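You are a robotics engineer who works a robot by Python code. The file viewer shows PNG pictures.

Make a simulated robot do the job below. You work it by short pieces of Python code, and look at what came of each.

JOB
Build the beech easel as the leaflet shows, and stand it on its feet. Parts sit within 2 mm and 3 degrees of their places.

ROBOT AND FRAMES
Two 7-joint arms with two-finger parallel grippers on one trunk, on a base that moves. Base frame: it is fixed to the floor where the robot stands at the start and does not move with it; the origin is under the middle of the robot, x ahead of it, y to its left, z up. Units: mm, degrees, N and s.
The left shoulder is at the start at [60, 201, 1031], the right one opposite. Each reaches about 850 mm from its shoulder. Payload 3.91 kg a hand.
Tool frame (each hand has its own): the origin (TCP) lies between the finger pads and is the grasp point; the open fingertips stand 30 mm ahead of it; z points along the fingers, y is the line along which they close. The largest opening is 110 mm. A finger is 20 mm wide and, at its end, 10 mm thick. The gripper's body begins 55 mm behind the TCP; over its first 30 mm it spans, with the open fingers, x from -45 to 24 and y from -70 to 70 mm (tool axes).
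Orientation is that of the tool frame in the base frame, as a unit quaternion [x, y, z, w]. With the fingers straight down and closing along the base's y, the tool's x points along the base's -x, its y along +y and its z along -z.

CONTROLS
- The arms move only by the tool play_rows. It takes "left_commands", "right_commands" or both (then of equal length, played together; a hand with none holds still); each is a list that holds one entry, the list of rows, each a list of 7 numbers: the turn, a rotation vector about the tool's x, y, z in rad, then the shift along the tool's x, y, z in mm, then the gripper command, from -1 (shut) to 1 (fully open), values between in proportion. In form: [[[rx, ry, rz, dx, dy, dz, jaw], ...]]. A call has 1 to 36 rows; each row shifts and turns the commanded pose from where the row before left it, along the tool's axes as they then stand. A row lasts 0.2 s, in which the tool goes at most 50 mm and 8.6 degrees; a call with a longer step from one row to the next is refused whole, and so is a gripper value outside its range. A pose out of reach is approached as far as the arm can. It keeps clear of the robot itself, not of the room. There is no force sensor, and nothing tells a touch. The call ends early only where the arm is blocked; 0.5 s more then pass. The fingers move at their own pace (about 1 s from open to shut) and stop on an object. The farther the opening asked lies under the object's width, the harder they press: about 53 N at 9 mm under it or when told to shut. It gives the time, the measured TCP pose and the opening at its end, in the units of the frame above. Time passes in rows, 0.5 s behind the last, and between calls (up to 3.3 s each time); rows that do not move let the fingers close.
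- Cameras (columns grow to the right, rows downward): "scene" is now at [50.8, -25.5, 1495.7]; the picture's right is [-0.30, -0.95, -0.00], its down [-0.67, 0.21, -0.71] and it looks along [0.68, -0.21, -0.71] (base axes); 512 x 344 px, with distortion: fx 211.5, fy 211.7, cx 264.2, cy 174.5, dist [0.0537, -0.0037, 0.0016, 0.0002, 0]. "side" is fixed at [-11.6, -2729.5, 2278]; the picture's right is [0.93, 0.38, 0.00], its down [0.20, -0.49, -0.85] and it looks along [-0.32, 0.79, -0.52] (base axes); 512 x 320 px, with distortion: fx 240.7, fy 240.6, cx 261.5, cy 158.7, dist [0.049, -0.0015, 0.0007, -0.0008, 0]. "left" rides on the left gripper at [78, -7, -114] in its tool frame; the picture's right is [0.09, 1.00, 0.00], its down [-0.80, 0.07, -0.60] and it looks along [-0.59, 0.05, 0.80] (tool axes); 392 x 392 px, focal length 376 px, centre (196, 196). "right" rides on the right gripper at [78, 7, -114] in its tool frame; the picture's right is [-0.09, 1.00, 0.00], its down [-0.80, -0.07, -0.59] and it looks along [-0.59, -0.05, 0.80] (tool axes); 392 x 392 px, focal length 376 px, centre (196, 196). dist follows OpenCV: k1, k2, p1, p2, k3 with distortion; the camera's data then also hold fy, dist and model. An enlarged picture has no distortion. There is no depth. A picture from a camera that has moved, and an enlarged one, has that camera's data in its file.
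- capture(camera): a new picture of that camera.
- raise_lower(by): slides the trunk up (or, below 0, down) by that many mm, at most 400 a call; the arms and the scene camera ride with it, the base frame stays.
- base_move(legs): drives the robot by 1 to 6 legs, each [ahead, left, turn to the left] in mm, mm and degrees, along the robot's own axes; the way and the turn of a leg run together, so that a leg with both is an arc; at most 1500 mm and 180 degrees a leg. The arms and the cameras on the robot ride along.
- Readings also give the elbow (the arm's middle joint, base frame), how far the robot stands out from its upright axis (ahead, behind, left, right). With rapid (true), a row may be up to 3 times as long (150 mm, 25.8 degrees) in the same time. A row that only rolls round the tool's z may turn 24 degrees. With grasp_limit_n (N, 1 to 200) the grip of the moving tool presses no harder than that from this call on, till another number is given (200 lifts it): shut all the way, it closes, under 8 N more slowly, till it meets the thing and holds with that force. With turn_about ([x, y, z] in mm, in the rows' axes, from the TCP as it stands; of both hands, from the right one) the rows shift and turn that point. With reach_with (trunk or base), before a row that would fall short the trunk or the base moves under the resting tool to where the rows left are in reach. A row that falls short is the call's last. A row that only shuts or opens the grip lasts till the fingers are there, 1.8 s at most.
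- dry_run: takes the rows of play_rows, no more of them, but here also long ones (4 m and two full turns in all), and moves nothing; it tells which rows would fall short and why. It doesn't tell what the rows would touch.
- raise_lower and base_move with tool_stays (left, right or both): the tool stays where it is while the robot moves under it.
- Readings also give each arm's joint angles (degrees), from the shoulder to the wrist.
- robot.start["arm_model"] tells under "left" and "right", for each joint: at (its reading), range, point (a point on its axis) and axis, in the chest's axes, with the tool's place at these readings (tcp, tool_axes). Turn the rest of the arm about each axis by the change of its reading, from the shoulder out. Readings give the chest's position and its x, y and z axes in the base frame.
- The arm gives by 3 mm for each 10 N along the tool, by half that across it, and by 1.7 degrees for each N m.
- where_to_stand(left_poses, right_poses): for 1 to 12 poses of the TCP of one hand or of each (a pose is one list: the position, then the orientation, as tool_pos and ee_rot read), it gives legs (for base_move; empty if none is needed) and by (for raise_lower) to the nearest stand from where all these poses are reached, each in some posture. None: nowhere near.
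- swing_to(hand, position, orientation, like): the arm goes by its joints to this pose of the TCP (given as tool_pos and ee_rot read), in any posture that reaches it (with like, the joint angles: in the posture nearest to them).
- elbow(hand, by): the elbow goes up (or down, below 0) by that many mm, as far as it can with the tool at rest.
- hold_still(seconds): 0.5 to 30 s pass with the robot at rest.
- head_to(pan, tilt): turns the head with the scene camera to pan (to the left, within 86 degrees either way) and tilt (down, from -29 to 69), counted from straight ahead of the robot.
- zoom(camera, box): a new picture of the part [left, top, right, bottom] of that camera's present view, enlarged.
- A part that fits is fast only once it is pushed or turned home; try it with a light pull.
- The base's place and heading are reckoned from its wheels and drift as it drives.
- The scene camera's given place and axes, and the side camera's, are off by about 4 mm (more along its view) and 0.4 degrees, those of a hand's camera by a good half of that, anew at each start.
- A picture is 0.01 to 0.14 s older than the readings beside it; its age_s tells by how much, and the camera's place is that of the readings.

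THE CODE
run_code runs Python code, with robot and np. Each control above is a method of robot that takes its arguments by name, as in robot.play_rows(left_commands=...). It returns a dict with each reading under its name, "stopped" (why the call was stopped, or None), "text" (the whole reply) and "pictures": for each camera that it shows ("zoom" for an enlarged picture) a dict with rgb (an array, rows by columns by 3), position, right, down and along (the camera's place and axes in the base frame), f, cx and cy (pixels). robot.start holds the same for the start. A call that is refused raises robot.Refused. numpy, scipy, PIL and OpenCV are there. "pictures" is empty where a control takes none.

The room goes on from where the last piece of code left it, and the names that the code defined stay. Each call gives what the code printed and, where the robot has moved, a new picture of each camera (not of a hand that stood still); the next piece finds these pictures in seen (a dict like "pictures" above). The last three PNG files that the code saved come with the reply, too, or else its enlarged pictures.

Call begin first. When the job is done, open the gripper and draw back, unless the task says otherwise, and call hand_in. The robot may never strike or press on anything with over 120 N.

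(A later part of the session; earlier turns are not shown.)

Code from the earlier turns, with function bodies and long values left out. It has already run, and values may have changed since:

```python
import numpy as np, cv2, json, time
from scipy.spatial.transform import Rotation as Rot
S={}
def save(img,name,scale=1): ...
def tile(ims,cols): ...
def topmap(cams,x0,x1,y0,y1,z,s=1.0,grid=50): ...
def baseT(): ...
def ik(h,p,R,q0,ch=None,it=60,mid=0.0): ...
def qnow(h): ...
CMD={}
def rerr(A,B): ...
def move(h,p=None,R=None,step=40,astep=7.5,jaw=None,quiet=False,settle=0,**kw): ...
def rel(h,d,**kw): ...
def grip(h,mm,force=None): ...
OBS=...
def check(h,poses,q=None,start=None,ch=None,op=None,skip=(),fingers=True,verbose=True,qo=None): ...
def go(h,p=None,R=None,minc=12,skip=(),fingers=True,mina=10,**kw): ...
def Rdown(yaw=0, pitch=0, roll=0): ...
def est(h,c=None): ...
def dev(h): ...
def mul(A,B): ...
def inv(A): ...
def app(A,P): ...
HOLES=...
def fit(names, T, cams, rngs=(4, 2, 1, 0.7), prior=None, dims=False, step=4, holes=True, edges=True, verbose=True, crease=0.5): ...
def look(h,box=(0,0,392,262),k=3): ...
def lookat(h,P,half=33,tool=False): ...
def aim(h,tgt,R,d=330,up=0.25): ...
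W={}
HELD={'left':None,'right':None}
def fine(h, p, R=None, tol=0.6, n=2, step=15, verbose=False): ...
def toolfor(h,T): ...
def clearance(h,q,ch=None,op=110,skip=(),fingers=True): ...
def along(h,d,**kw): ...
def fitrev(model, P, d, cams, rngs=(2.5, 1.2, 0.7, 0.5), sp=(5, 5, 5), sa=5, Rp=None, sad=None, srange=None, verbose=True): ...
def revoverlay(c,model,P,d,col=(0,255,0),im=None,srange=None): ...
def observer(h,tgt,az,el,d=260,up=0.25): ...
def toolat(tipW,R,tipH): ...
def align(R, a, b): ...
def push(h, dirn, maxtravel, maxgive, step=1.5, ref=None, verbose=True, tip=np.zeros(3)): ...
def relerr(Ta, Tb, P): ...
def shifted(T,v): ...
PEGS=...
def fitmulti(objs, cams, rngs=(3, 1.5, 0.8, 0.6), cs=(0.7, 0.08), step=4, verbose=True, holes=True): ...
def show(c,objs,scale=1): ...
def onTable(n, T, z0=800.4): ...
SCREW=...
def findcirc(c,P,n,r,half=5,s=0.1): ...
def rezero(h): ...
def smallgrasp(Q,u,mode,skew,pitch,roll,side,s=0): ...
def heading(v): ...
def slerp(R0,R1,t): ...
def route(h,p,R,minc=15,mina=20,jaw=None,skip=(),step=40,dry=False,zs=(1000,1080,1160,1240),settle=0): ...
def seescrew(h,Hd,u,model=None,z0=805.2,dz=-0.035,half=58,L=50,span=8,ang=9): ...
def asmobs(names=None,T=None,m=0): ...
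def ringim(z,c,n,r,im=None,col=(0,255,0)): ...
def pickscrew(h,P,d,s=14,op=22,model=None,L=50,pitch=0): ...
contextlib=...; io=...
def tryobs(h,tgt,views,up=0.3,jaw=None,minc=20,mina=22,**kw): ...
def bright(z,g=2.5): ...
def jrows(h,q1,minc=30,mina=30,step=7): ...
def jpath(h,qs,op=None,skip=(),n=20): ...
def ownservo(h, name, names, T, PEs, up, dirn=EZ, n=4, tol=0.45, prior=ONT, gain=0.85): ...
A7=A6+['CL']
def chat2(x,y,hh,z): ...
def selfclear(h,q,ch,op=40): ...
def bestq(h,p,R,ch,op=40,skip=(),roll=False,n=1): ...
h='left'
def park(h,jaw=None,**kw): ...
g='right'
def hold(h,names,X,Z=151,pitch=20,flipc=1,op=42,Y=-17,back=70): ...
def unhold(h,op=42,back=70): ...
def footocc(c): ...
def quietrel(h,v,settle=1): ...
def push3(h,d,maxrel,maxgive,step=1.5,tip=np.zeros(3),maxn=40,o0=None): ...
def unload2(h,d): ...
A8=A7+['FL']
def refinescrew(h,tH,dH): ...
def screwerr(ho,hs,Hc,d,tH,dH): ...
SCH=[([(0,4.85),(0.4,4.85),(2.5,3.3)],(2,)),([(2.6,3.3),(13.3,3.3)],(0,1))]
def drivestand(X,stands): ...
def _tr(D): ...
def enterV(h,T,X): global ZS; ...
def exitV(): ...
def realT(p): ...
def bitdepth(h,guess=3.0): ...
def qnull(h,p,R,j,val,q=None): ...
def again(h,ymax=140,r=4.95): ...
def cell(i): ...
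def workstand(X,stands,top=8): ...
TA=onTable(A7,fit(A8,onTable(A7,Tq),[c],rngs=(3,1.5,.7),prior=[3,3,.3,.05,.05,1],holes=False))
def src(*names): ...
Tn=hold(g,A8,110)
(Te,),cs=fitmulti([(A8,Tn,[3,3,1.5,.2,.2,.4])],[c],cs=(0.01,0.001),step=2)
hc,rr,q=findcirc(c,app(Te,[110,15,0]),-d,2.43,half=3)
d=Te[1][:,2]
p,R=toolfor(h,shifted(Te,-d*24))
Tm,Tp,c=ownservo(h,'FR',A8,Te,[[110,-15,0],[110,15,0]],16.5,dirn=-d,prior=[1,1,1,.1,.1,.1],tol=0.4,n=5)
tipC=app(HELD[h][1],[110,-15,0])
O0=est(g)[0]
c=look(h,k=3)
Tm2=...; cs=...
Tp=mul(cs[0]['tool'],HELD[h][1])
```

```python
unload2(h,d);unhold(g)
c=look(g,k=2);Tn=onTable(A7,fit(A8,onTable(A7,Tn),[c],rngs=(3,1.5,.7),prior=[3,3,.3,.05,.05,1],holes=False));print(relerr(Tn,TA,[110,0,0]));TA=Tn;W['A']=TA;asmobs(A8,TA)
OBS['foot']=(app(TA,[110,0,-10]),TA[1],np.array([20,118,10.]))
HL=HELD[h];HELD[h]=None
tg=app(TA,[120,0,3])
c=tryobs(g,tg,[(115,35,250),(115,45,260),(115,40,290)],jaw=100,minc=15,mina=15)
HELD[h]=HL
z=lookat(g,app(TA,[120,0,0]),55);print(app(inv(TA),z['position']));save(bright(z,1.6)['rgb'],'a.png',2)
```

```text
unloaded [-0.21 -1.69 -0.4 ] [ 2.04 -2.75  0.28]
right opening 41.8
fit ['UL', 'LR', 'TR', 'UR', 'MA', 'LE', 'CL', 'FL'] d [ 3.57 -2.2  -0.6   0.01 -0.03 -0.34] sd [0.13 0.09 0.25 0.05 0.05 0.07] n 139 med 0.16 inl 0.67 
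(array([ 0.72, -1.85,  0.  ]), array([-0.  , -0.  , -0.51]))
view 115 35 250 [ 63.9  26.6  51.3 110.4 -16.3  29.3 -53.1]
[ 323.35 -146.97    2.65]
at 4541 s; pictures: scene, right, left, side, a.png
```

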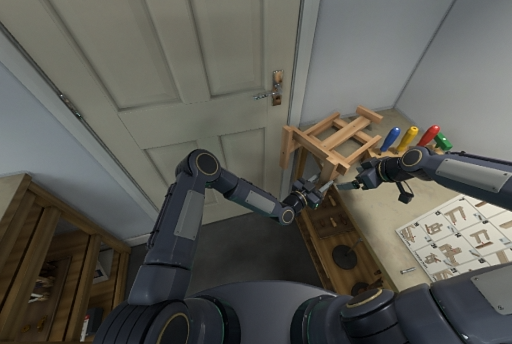

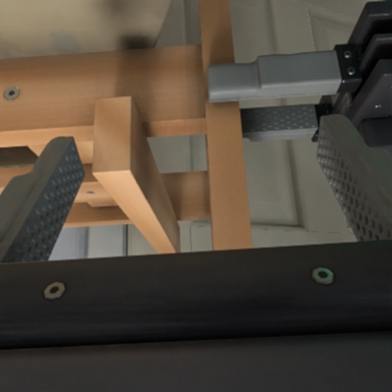

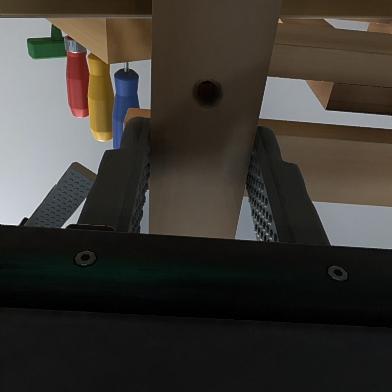

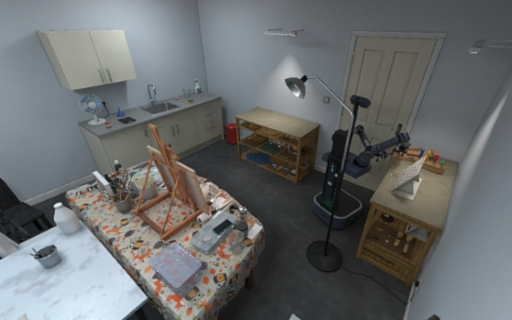

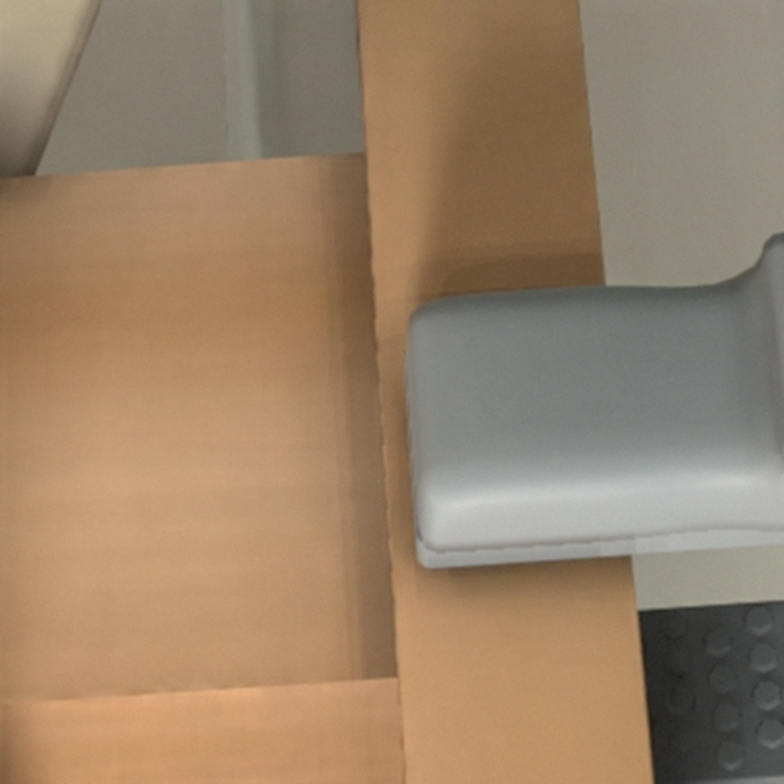

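```python
go(g,CMD[g][0]+d*22,quiet=True,settle=2,minc=12,mina=10);rezero(g)
z=lookat(g,app(TA,[120,-5,0]),55);print(app(inv(TA),z['position']));save(bright(z,1.6)['rgb'],'c.png',1.6)
grip(h,62);HELD[h]=None;along(h,-50,step=12,quiet=True,settle=1);rezero(h)
PEGS['UR']=[];HOLES['UR']=[x for x in HOLES['UR'] if x[0][2]!=0];OBS.pop('foot');A9=A8+['FR'];asmobs(A9,TA)
go(g,CMD[g][0]+[0,-30,80],quiet=True);park(g)
CS=np.array([110,15,-20.]);d=TA[1][:,2]
p,R=observer(h,app(TA,CS),heading(d),0,190,0.35);go(h,p,R,quiet=True,settle=2,minc=12,jaw=90);rezero(h)
c=look(h,k=3)
with contextlib.redirect_stdout(io.StringIO()): (Ta,Tf),cs=fitmulti([(A8,TA,[3,3,1.5,.2,.2,.6]),('FR',TA,[3,3,1.5,1,1,1])],[c],cs=(0.01,0.001))
print([(relerr(Tf,Ta,P)[0]@Ta[1]).round(2) for P in ([110,-15,0],[110,15,0])],rerr(Tf[1],Ta[1])@Ta[1]);print('cam',app(inv(Tf),c['position']))
z=lookat(h,app(Tf,CS),33);save(bright(z,5)['rgb'][96:296,96:296],'b.png',3);save(show(c,[(A8,Ta),('FR',Tf)],0.7),'a.png')
```

```text
[ 322.71 -146.67   24.63]
left opening 62.4
[array([-0.23, -2.07, -0.93]), array([-0.19, -2.07, -1.04])] [-0.21  0.18 -0.08]
cam [ 116.81   17.28 -211.01]
at 4552 s; pictures: scene, right, left, side, c.png, b.png, a.png
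```

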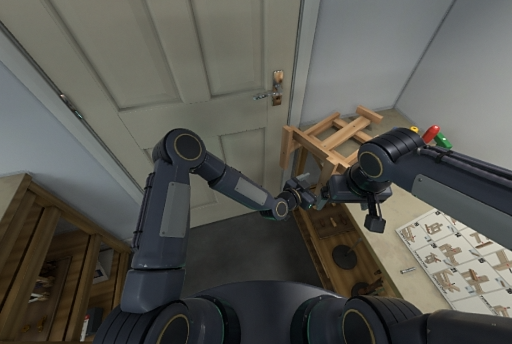

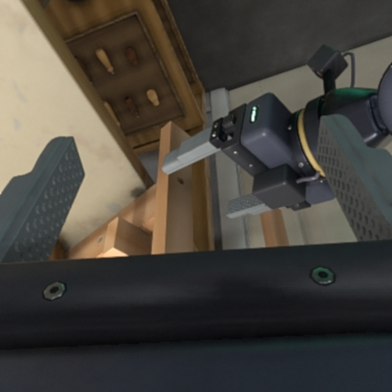

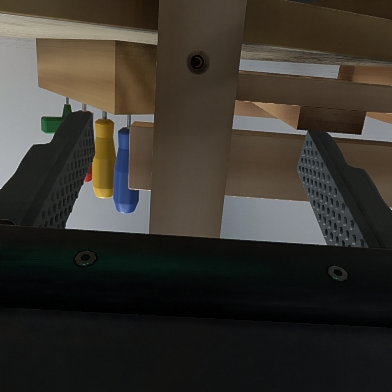

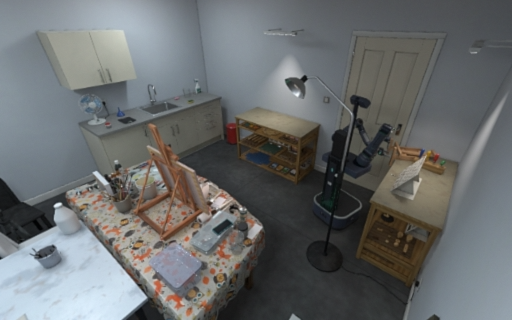

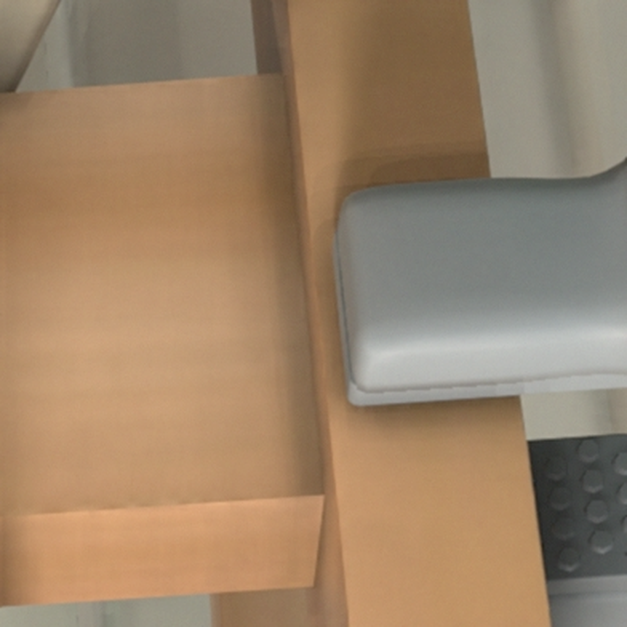

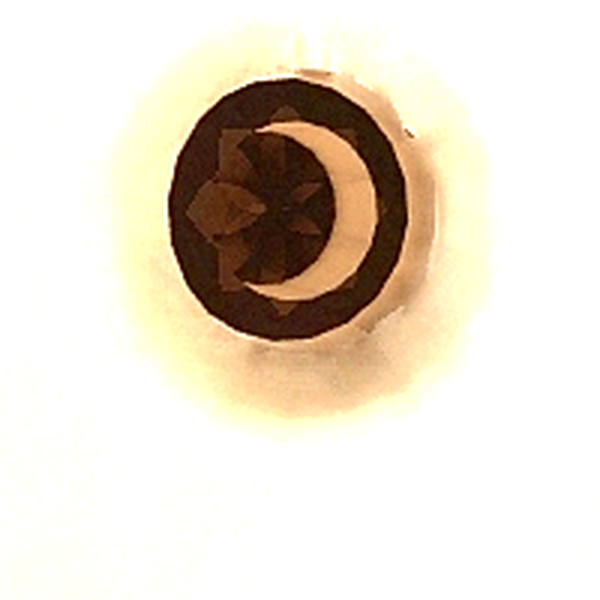

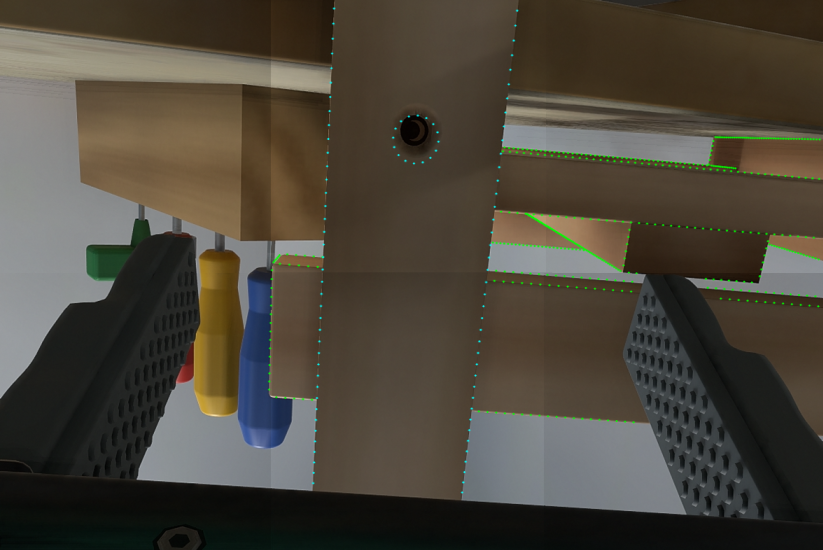

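```python
open('/workdir/notes.txt','a').write('t=4552 step 20 done\n')
along(h,-90,quiet=True)
Hd=np.array([528,-155,805.]);Rv=Rdown(5,0)
pv=aim(g,Hd+[25,0,0],Rv,290,0.3);print(pv,[ (b[1].round(),b[2:]) for b in bestq(g,pv,Rv,None,22,n=2)] if False else '')
for pp_,RR_ in ((pv,Rv),smallgrasp(Hd+[14,0,0],np.array([1,0,0.]),'side',0,0,0,-1)):
    q,e=ik(g,pp_,RR_,qnow(g));print(pp_,q.round(),round(e,1),clearance(g,q,None,22,('table',)),selfclear(g,q,None,22))
```

```text
[ 533.13 -154.15  967.5 ] 
[ 533.13 -154.15  967.5 ] [ 25. -13. -14. 126. -23.  55.  41.] 0.0 (108.8818094073281, 'leaf:f') 114.80301232250206
[ 542.  -155.   830.4] [ 37.  13. -16. 132. -24.  22.  44.] 0.1 (39.54785997789741, 'leaf:f') 66.59178727010774
at 4553 s; pictures: scene, left, side
```

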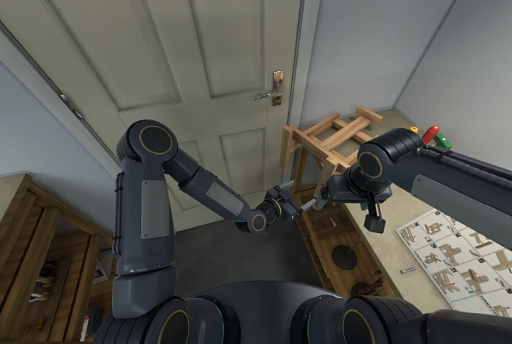

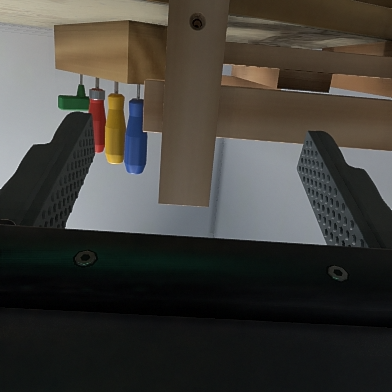

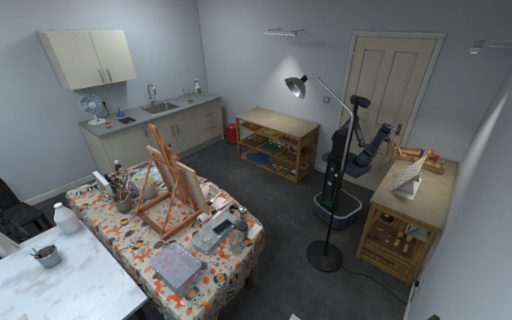

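```python
grip(g,22);route(g,pv,Rv,jaw=22,settle=2,minc=18);rezero(g);print(qnow(g))
z=lookat(g,Hd+[25,0,0],90);save(topmap([z],505,605,-200,-110,805,s=0.2,grid=10),'b.png')
P,ds,z=seescrew(g,[528,-155],[1,0]);print(P,ds);save(revoverlay(z,SCREW,P,ds),'a.png')
p,R=smallgrasp(P+ds*14,ds,'side',0,0,0,-1);tH=R.T@(P+50*ds-p);dH=R.T@ds;print(tH,dH)
for roll in (45,60,70):
    Ri=Rot.from_rotvec(d*np.radians(roll)).as_matrix()@align(Rdown(heading(d),0),dH,d)
    print(roll,Ri[:,2]);pa=toolat(app(TA,CS)-d*30,Ri,tH)[0];pb=toolat(app(TA,CS)+d*23.5,Ri,tH)[0]
    for pp_ in (pa,pb):
        q,e=ik(g,pp_,Ri,[60,40,50,105,-20,20,0]);print('  ',q.round(),round(e,1),clearance(g,q,None,22),round(selfclear(g,q,None,22)))
```

```text
right opening 22.0
[ 26.7 -12.9 -13.  126.5 -22.3  55.   40.5]
fitrev d [ 0.07 -0.14 -0.07 -0.26  0.14] sd [0.11 0.05 0.19 0.11 0.18] n 163 med 0.20 inl 0.64
[ 528.07 -155.89  805.13] [ 1.    0.   -0.04]
[-35.97   0.    27.15] [-1.    0.    0.04]
45 [-0.25  0.66 -0.71]
   [ 42.  42.  31. 125.  -6. -12.  28.] 0.0 (33.175122714388486, 'a_FR:51') 128
   [ 48.  44.  34. 116.  -8.  -2.  26.] 0.2 (-1.1019355260917898, 'a_FR:12') 160
60 [-0.31  0.81 -0.5 ]
   [ 67.  61.  50. 126. -12. -17.  10.] 0.0 (47.64148901772221, 'table:1') 81
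   [ 70.  61.  53. 117. -10.  -6.   8.] 0.1 (2.4482611527406917, 'a_FR:f') 114
70 [-0.34  0.88 -0.34]
   [ 79.  76.  58. 125. -17. -13.  -1.] 0.1 (6.046826269929198, 'leaf:85') 49
   [ 80.  76.  61. 116. -13.  -3.  -3.] 0.0 (-1.8122620184849438, 'table:1') 86
at 4559 s; pictures: scene, right, side, b.png, a.png
```

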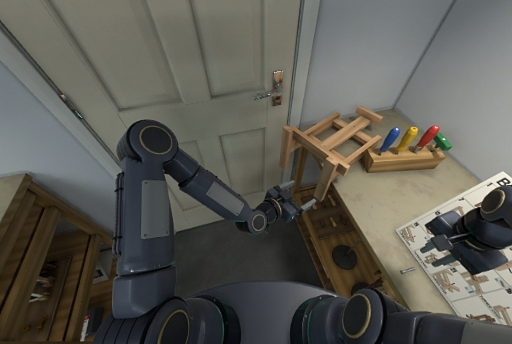

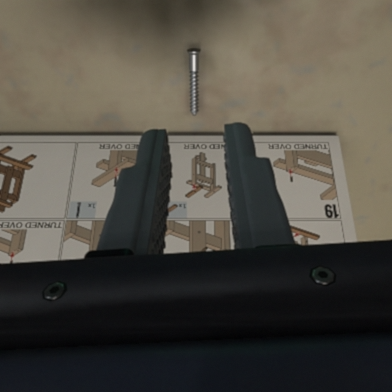

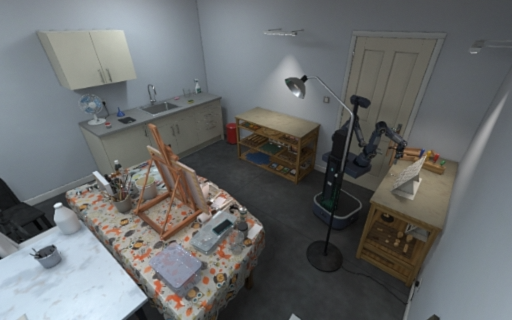

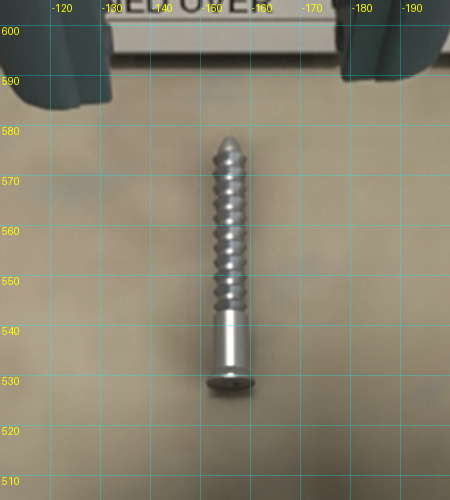

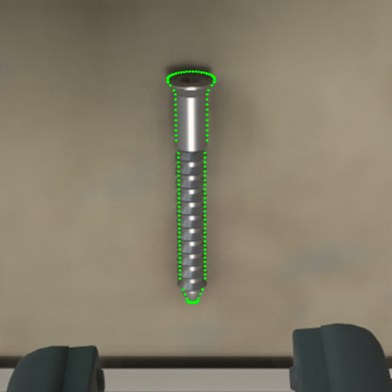

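```python
def clr(h,q,ch,op,keys,fingers=True): return {k:round(clearance(h,q,ch,op,[x for x in list(OBS)+['platform','shoulders','neck'] if x!=k]+['held'],fingers)[0]) for k in keys}
b=baseT()
for cz in (980,1030,1090):
  ch=chat2(*b,cz)
  for roll in (50,55,60):
    Ri=Rot.from_rotvec(d*np.radians(roll)).as_matrix()@align(Rdown(heading(d),0),dH,d);pb=toolat(app(TA,CS)+d*23.5,Ri,tH)[0]
    q,e=ik(g,pb,Ri,[60,40,50,105,-20,20,0],ch);print(cz,roll,q.round(),round(e,1),clr(g,q,ch,22,['table','a_FR','a_LE','leaf'],False),round(selfclear(g,q,ch,22)))
print(OBS['table'])
```

```text
980 50 [ 58.  40.  46. 118.  -5.   1.  22.] 0.0 {'table': 24, 'a_FR': 7, 'a_LE': 32, 'leaf': 125} 166
980 55 [ 65.  46.  53. 119.  -5.  -1.  17.] 0.0 {'table': 15, 'a_FR': 15, 'a_LE': 34, 'leaf': 98} 155
980 60 [ 71.  53.  58. 120.  -5.  -3.  11.] 0.0 {'table': 7, 'a_FR': 23, 'a_LE': 37, 'leaf': 65} 139
1030 50 [ 58.  49.  42. 117.  -8.  -4.  19.] 0.1 {'table': 24, 'a_FR': 7, 'a_LE': 32, 'leaf': 119} 143
1030 55 [ 65.  55.  49. 117.  -9.  -5.  13.] 0.1 {'table': 15, 'a_FR': 15, 'a_LE': 34, 'leaf': 85} 127
1030 60 [ 71.  61.  54. 117. -10.  -5.   7.] 0.1 {'table': 7, 'a_FR': 23, 'a_LE': 38, 'leaf': 54} 112
1090 50 [ 58.  59.  39. 113. -13.  -8.  15.] 0.0 {'table': 24, 'a_FR': 7, 'a_LE': 32, 'leaf': 106} 117
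1090 55 [ 66.  65.  45. 113. -14.  -8.   9.] 0.0 {'table': 15, 'a_FR': 15, 'a_LE': 34, 'leaf': 74} 103
1090 60 [ 72.  72.  50. 113. -16.  -6.   4.] 0.0 {'table': 7, 'a_FR': 23, 'a_LE': 37, 'leaf': 49} 90
(array([760., -64., 400.]), array([[ 1., -0.,  0.],
       [-0.,  1.,  0.],
       [ 0.,  0.,  1.]]), array([270., 616., 400.]))
at 4559 s; pictures: none, as the robot has not moved
```

```python
p,R=observer(h,app(TA,CS),heading(d)-20,0,370,0.3);check(h,[(p,R)],op=90);go(h,p,R,quiet=True,minc=20)
tH,dH=pickscrew(g,P,ds,s=13.5)
tH,dH=refinescrew(g,tH,dH);print(tH,dH);HELD[g]=('SCR',(np.zeros(3),np.eye(3)))
Ri=Rot.from_rotvec(d*np.radians(55)).as_matrix()@align(Rdown(heading(d),0),dH,d);Hc=app(TA,CS)
p=toolat(Hc-d*30,Ri,tH)[0]
pv=np.array([430,20,980.]);Rv=slerp(Rdown(heading(d),0),Ri,0.35)
path=[(CMD[g][0]+[-10,0,70],CMD[g][1]),(pv,Rv),(p-d*20+[0,0,70],Ri),(p,Ri)];check(g,path);
```

```text
chk [206. 172. 848.] ikerr 0.2 clear 130 platform arm 278 [ 35.  64.  37. 117. -85. -18.  -8.]
touch: travel 4 give 2.00 z-plan -0.06
xy err [ 0.32 -0.28 -0.29]
right opening 6.0
right opening 6.0
opening 6.0 [14.24  0.   25.16] [-1.    0.    0.04]
fitrev d [-1.4  -0.06 -0.02  0.47 -0.17] sd [0.14 0.06 0.25 0.17 0.92] n 62 med 0.03 inl 0.92
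[-37.13   0.    27.03] [-1.    0.    0.04]
chk [ 521. -158.  960.] ikerr 0.0 clear 64 leaf:held arm 279 [ 23. -14. -16. 129. -24.  54.  48.]
chk [430.  20. 980.] ikerr 0.0 clear 88 platform arm 217 [  7.  -2.  -4. 125.  -8.  41.  43.]
chk [368. 135. 898.] ikerr 0.2 clear 47 a_FR:held arm 113 [ 29.  28.  17. 132. 129.  24. -98.]
chk [387. 143. 828.] ikerr 0.0 clear 29 a_FR:held arm 116 [  31.   42.   10.  126.  129.   32. -107.]
at 4572 s; pictures: scene, right, left, side, a.png, b.png
```

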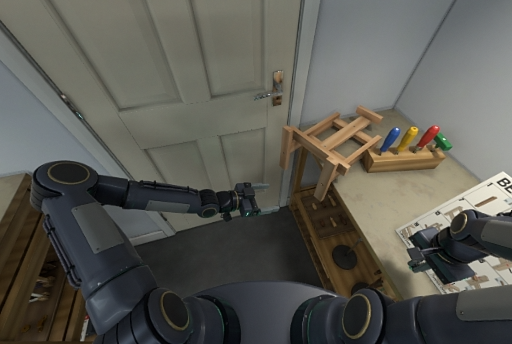

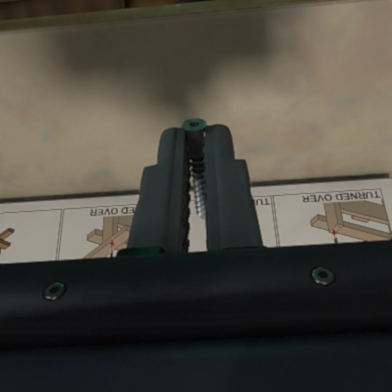

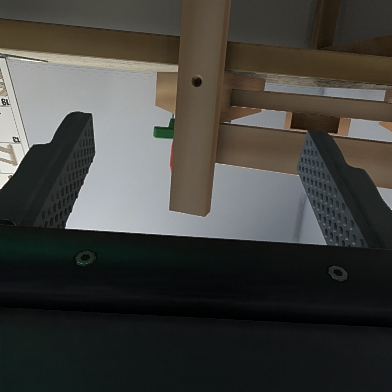

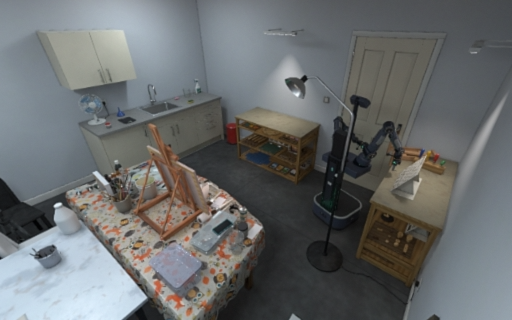

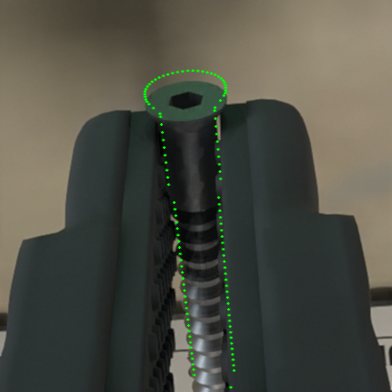

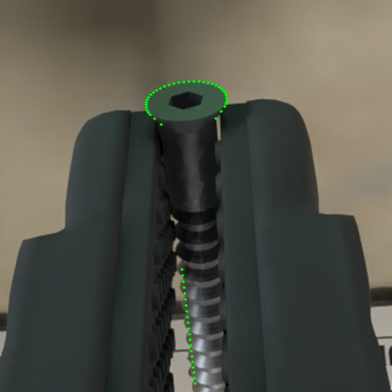

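```python
go(g,CMD[g][0]+[-10,0,70],quiet=True);go(g,pv+[0,30,0],Rv,quiet=True,minc=15);print(qnow(g))
pa=p-d*20+[0,0,40]
qa,e=ik(g,pa,Ri,[31,40,10,126,-51,-30,73]);qb,e2=ik(g,toolat(Hc+d*23.5,Ri,tH)[0],Ri,qa);print(qa,e,qb,e2,clr(g,qb,None,22,['table','a_FR','a_LE','leaf'],False),selfclear(g,qa,None,22))
jpath(g,[qa])
```

```text
[  6.6   2.1  -0.6 121.4  -9.4  40.5  47.4]
[ 28.19  34.13  12.69 131.19 -47.92 -29.09  74.83] 0.032959053850890964 [ 39.6   42.78  16.95 117.26 -69.35 -24.18  87.44] 0.05619384159088792 {'table': 15, 'a_FR': 15, 'a_LE': 35, 'leaf': 118} 111.9809515986788
  leg to [ 28.  34.  13. 131. -48. -29.  75.] clear 13 a_FR:held arm 109 elbow [ 511. -139. 1263.]
at 4575 s; pictures: scene, right, side
```

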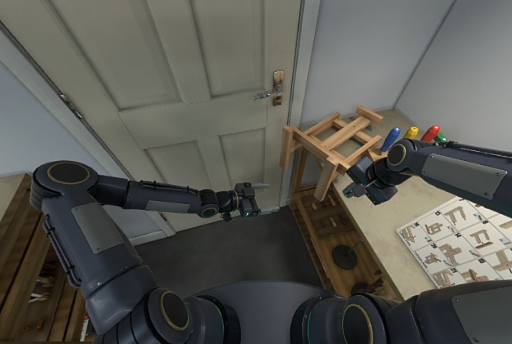

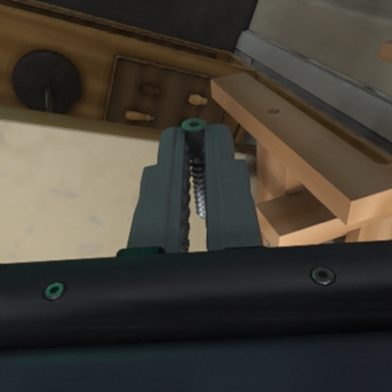

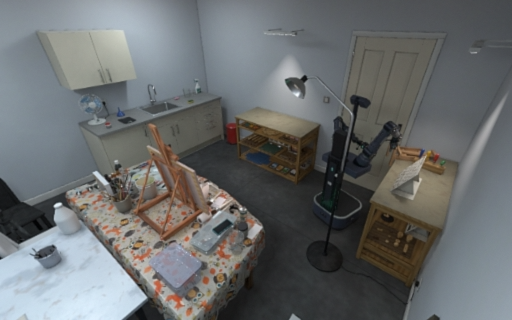

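```python
pa=p-d*25+TA[1][:,0]*45+[0,0,45]
qa,e=ik(g,pa,Ri,qa);print(qa,e,selfclear(g,qa,None,22))
jrows(g,qa,minc=25,mina=30)
go(g,p,Ri,quiet=True,minc=15,step=20,settle=2);rezero(g);rezero(h);print(qnow(g))
z=lookat(h,Hc-d*25,55);hh,rr,q=findcirc(z,Hc,-d,5.3,half=7);print('left sees csk',(hh-Hc)@TA[1],rr,q)
Pd,dd=fitrev(SCREW,app(est(g),tH-50*dH),est(g)[1]@dH,[z],sp=(1.5,1.5,1.5),sa=2);print((Pd+50*dd-hh)@TA[1],dd@TA[1])
save(revoverlay(z,SCREW,Pd,dd,im=ringim(bright(z,1.8),hh,-d,5.3)),'a.png',2)
```

```text
[ 36.31  29.41  13.11 136.68 -57.31 -31.03  77.9 ] 0.13077995437627457 88.17265220958542
jrows (42.27315837929537, 'a_FR:held') 118
[ 62.2  36.9  43.1 136.5 -36.6 -18.1  50.1] [ 569. -228. 1222.]
[ 50.9  47.6  34.  126.4 -32.6 -20.5  44.9]
left sees csk [-0.63  0.98 -0.  ] 5.299109636227666 0.7916666666666666
fitrev d [-1.09  0.16 -0.13  0.88 -0.85] sd [1.3  0.05 0.05 0.13 1.45] n 59 med 0.05 inl 1.00
[  1.85   0.77 -28.6 ] [0.02 0.02 1.  ]
at 4579 s; pictures: scene, right, side, a.png
```

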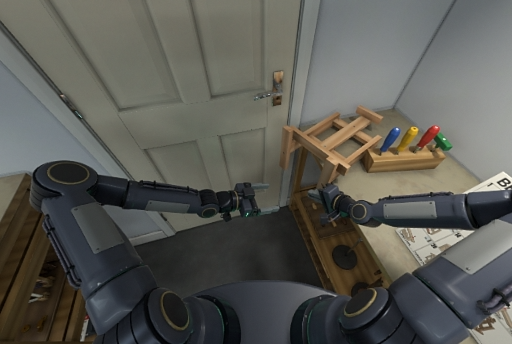

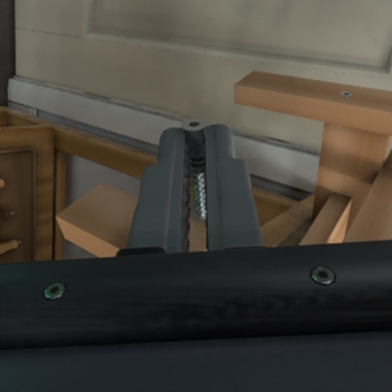

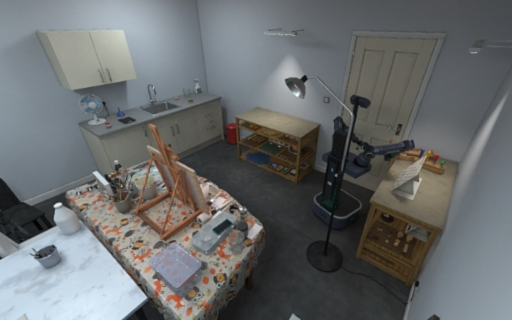

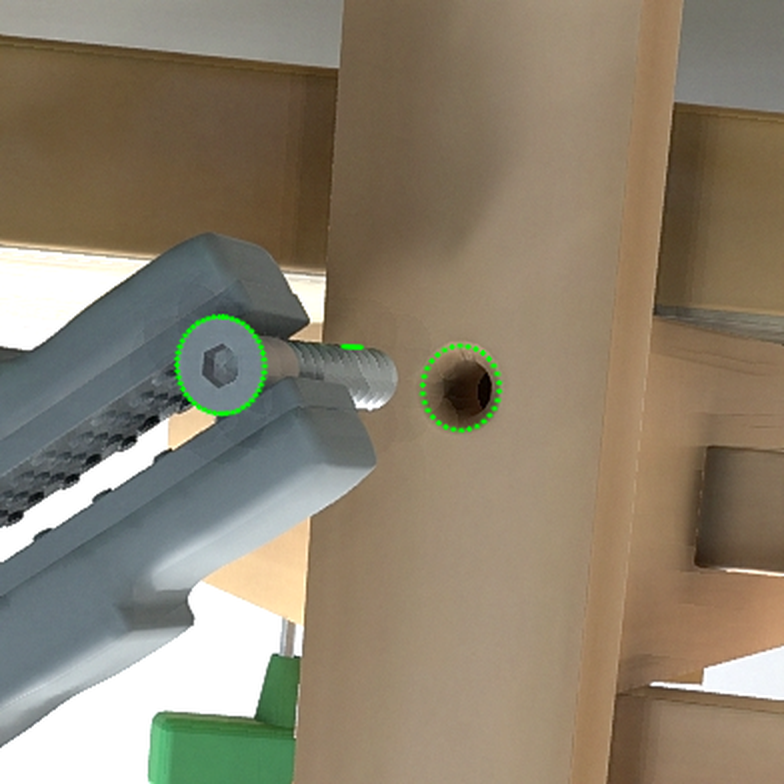

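```python
Hc=hh
rel(g,d*24-TA[1][:,0]*1.0-TA[1][:,1]*0.4,step=9,quiet=True,settle=2);e,hh=screwerr(h,g,Hc,d,tH,dH)
for i in range(2):
    lat=e-d*(e@d)
    if 0.5<np.linalg.norm(lat)<3.5: rel(g,-lat*0.8,quiet=True,settle=2);e,hh=screwerr(h,g,Hc,d,tH,dH)
rezero(g)
a,g_=push(g,d,-(e@d)+22.5,2.6,step=2,tip=tH);print(dev(g),qnow(g))
e,hh=screwerr(h,g,Hc,d,tH,dH)
```

```text
q 0.48 csk [ 0.26 -0.48 -0.  ] tip-csk [-0.1   0.05 -3.92] head [ -0.46  -0.28 -53.92]
cmd/went/give/side/ang: 2.0 2.5 -0.5 0.7 0.3 | 4.0 3.6 0.4 0.3 0.3 | 6.0 6.6 -0.6 1.0 0.4 | 8.0 8.3 -0.3 1.0 0.4 | 10.0 7.8 2.2 1.4 0.2 | 12.0 8.9 3.1 1.3 0.3
(array([-3.2 ,  0.02, -0.33]), array([-0.12,  0.09, -0.2 ])) [ 56.7  49.6  39.8 120.5 -37.5 -12.3  47. ]
  q 0.35 csk [-0.44  0.32 -0.  ] tip-csk [-0.37 -0.69  4.75] head [ -0.68  -0.8  -45.25]
at 4583 s; pictures: scene, right, side, a.png
```

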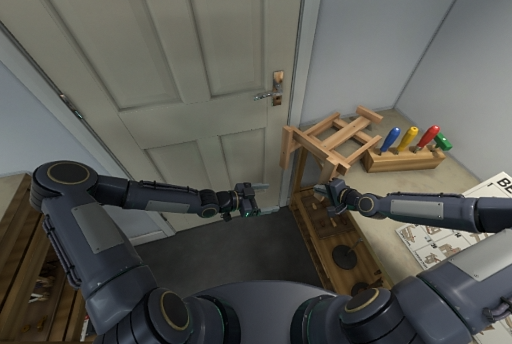

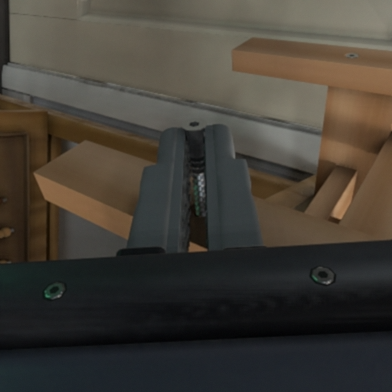

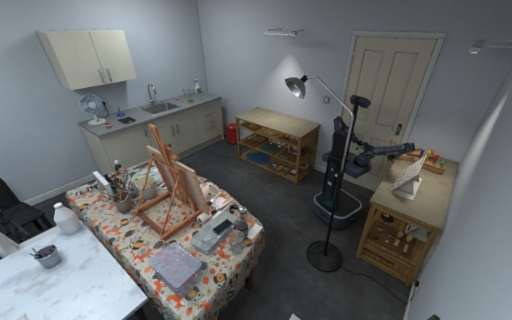

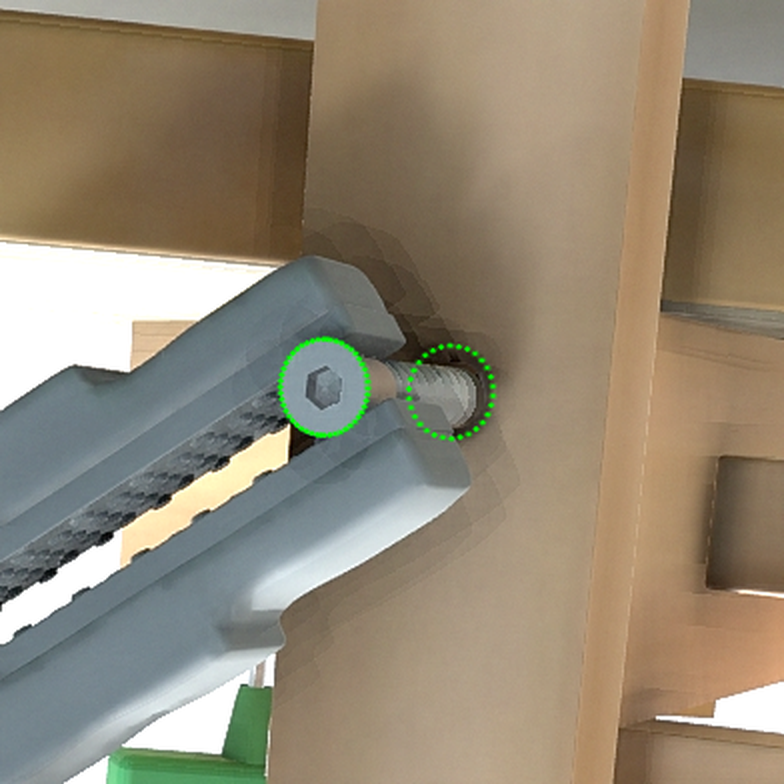

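```python
rel(g,-d*3.0-TA[1][:,0]*0.9,quiet=True,settle=2);print(dev(g)[0]@TA[1])
p0_=app(est(g),tH);print('tip',(p0_-Hc)@TA[1])
a,g_=push(g,d,17,2.4,step=1.5,tip=tH);print(dev(g)[0]@TA[1],qnow(g))
e,hh=screwerr(h,g,Hc,d,tH,dH)
```

```text
[-1.05 -0.26 -0.48]
tip [-1.72 -1.15  5.16]
cmd/went/give/side/ang: 1.5 0.1 1.4 0.2 0.4 | 3.0 0.3 2.7 0.7 0.4
[-0.65  0.18 -3.09] [ 56.5  49.5  39.7 120.5 -37.2 -12.2  47. ]
  q 0.33 csk [-0.43  0.19 -0.  ] tip-csk [-0.98 -0.91  4.7 ] head [ -1.31  -1.18 -45.3 ]
at 4585 s; pictures: scene, side, a.png
```

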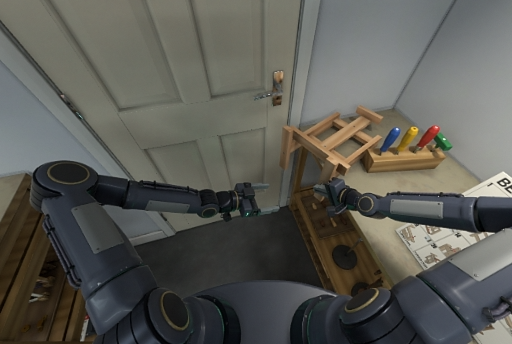

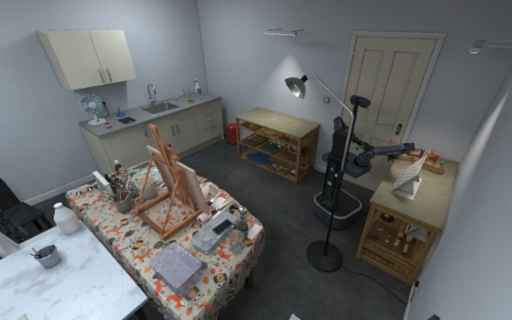

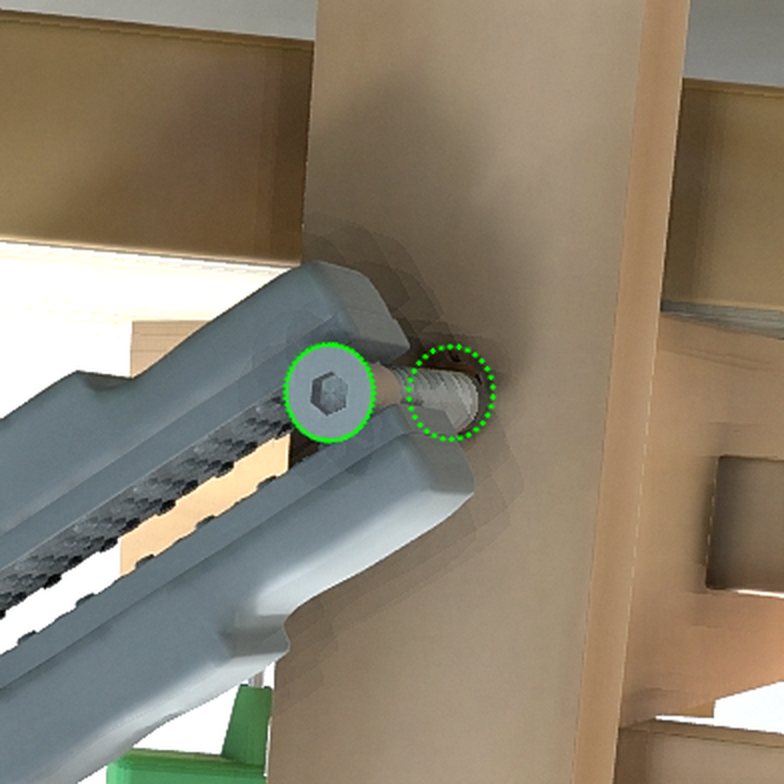

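```python
rel(g,-d*6.5,quiet=True,settle=2,step=3);print(dev(g)[0]@TA[1],(app(est(g),tH)-Hc)@TA[1])
e,hh=screwerr(h,g,Hc,d,tH,dH)
z=lookat(h,Hc-d*6,24);save(ringim(bright(z,1.8),hh,-d,5.3),'b.png',2)
```

```text
[-1.22  0.2  -1.54] [-1.94 -0.7   0.58]
  q 0.27 csk [-0.26  0.45 -0.  ] tip-csk [-1.9  -0.44 -0.05] head [ -2.29  -0.85 -50.04]
at 4586 s; pictures: scene, right, side, a.png, b.png
```

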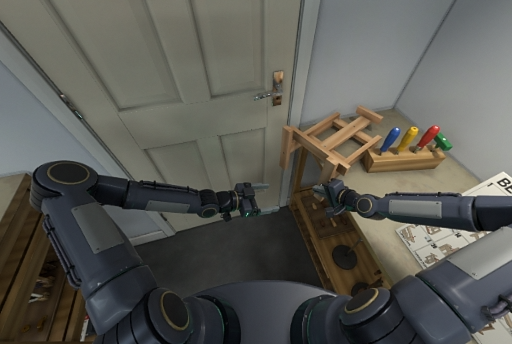

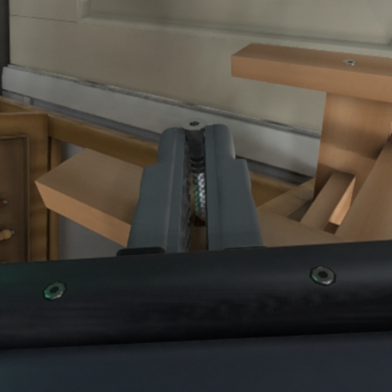

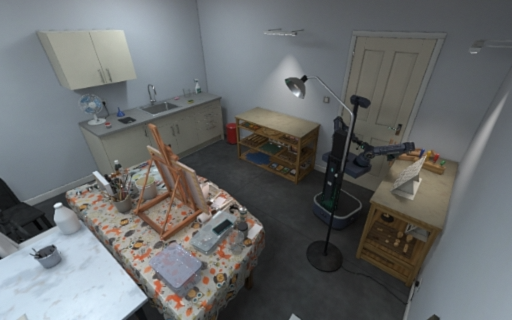

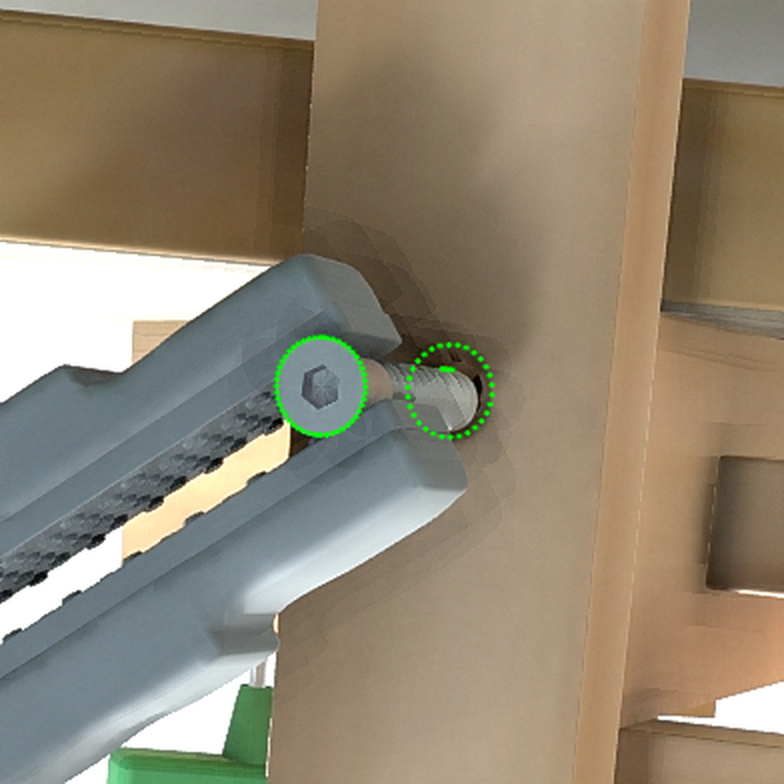

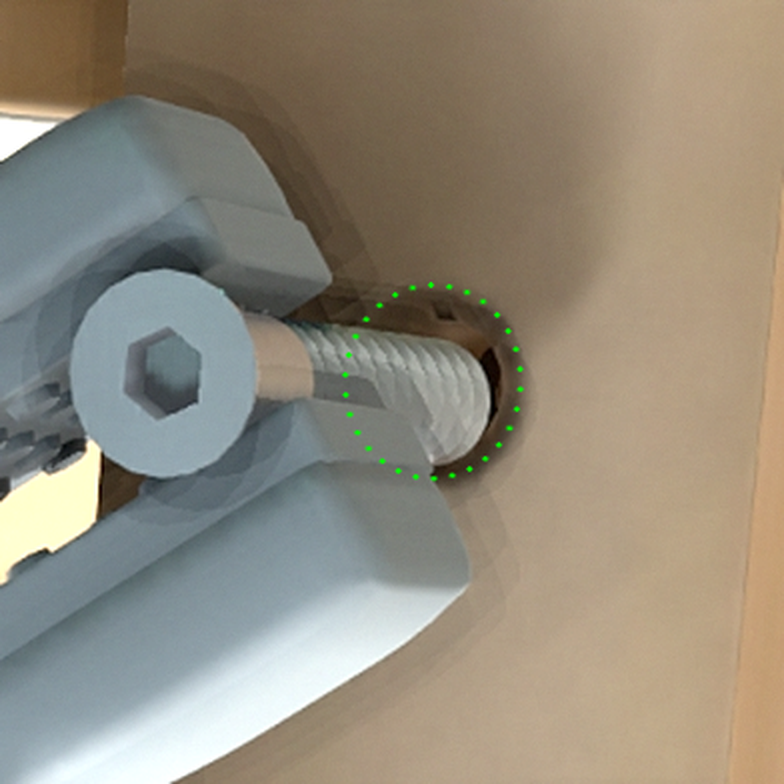

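```python
Hc2=Hc+TA[1]@np.array([-0.3,0.15,0])
def serr():
    z=lookat(h,Hc-d*20,50);Pd,dd=fitrev(SCREW,app(est(g),tH-50*dH),est(g)[1]@dH,[z],sp=(1,1,1),sa=0.5,verbose=False);return (Pd+50*dd-Hc2)@TA[1],z
rezero(g)
for i in range(4):
    e,z=serr();print(e)
    if np.abs(e[:2]).max()<0.35: break
    quietrel(g,TA[1]@np.array([-e[0]*.8,-e[1]*.8,0]),settle=2)
rezero(g)
for i in range(16):
    quietrel(g,TA[1]@np.array([-e[0]*.5,-e[1]*.5,1.5 if e[2]<8 else 2.5]),settle=2);e,z=serr();gv=-dev(g)[0]@d;print(e,'give %.1f'%gv)
    if gv>2.6 or e[2]>21: break
save(bright(z,1.8)['rgb'],'a.png',2)
```

```text
[-1.86 -0.16 -0.04]
[ 0.03  0.94 -0.21]
[ 0.21 -0.21 -0.39]
[0.41 0.56 1.41] give -0.1
[-0.02  0.3   3.  ] give -0.2
[-0.04 -0.21  4.68] give -0.5
[-0.23 -0.1   5.03] give 0.7
[-0.38 -0.05  6.1 ] give 1.0
[-0.46 -0.05  8.16] give 0.5
[ 0.63 -1.07  9.86] give 1.1
[ 0.24 -0.72 13.14] give 0.4
[ 0.49 -0.64 16.39] give -0.4
[ 0.7  -0.55 18.6 ] give -0.1
[ 0.73 -0.55 21.14] give 0.1
at 4595 s; pictures: scene, right, side, a.png
```

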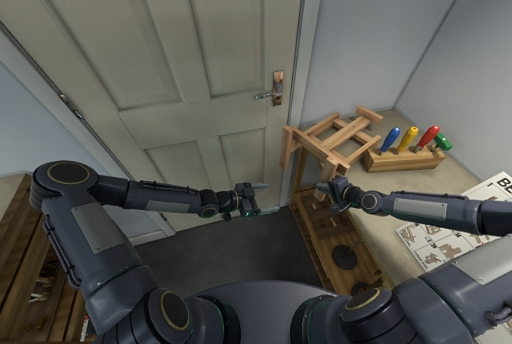

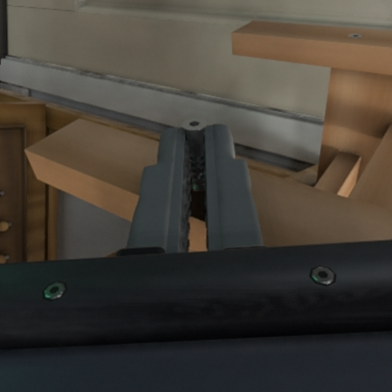

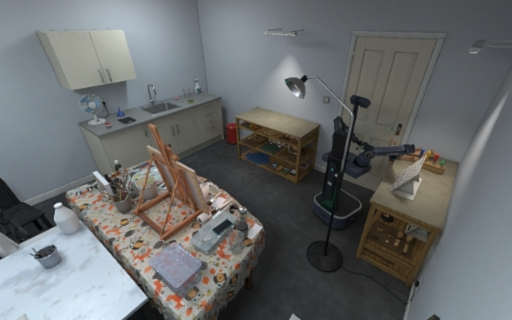

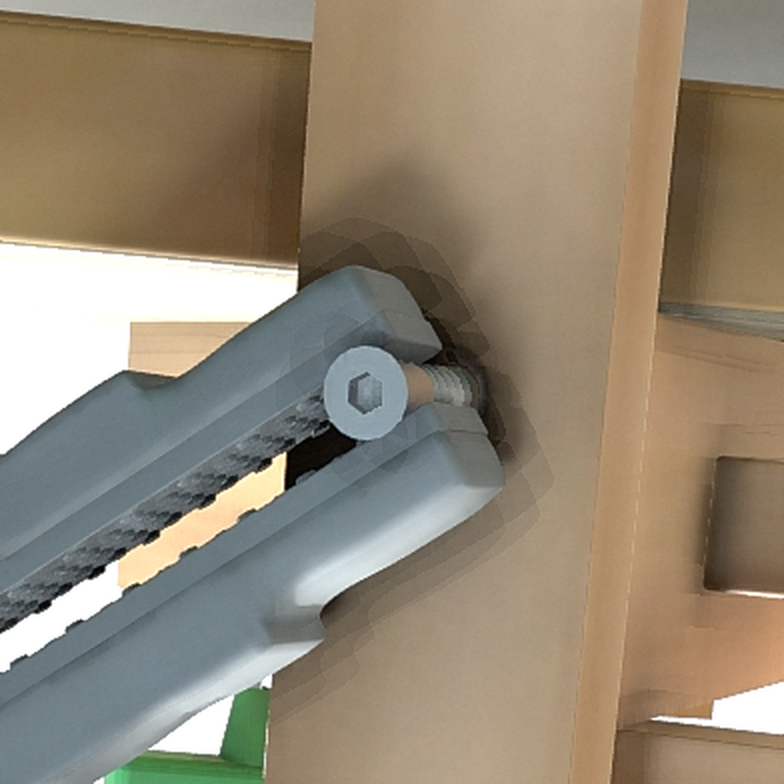

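```python
v=dev(g)[0];print(v@TA[1]);quietrel(g,(v-d*(v@d))*0.6,settle=2)
a,g_=push(g,d,4.0,2.0,step=1,tip=tH);e,z=serr();print(e)
quietrel(g,-d*max(0,g_-0.6))
grip(g,24);HELD[g]=None;along(g,-30,step=8,quiet=True);rel(g,-CMD[g][1][:,2]*50-d*15+[0,0,8],step=20,quiet=True,settle=1);rezero(g)
z=lookat(h,Hc-d*14,45);hh,rr,q=findcirc(z,Hc,-d,5.3,half=3)
Pd,dd=fitrev(SCH,Hc-d*26.3,d,[z],sp=(2,2,2),sa=2);print((Pd-Hc)@TA[1],dd@TA[1],(hh-Hc)@TA[1],q)
z2=lookat(g,Hc-d*14,50)
save(tile([revoverlay(z,SCH,Pd,dd,im=bright(z,1.8)['rgb']),revoverlay(z2,SCH,Pd,dd)],2),'a.png',1.5)
```

```text
[ 0.99 -1.24 -0.06]
cmd/went/give/side/ang: 1.0 1.3 -0.3 0.4 0.3 | 2.0 1.2 0.8 0.7 0.3 | 3.0 2.1 0.9 0.6 0.3 | 4.0 3.1 0.9 1.4 0.4 | 5.0 4.6 0.4 0.5 0.3
[ 0.69 -0.32 25.3 ]
right opening 24.1
fitrev d [-1.62  0.11  0.64 -0.51 -0.16] sd [1.63 0.13 0.05 0.56 1.53] n 59 med 0.04 inl 0.92
[ -0.75  -0.64 -27.74] [ 0.   -0.01  1.  ] [-0.49 -0.25 -0.  ] 0.625
at 4602 s; pictures: scene, right, side, a.png
```

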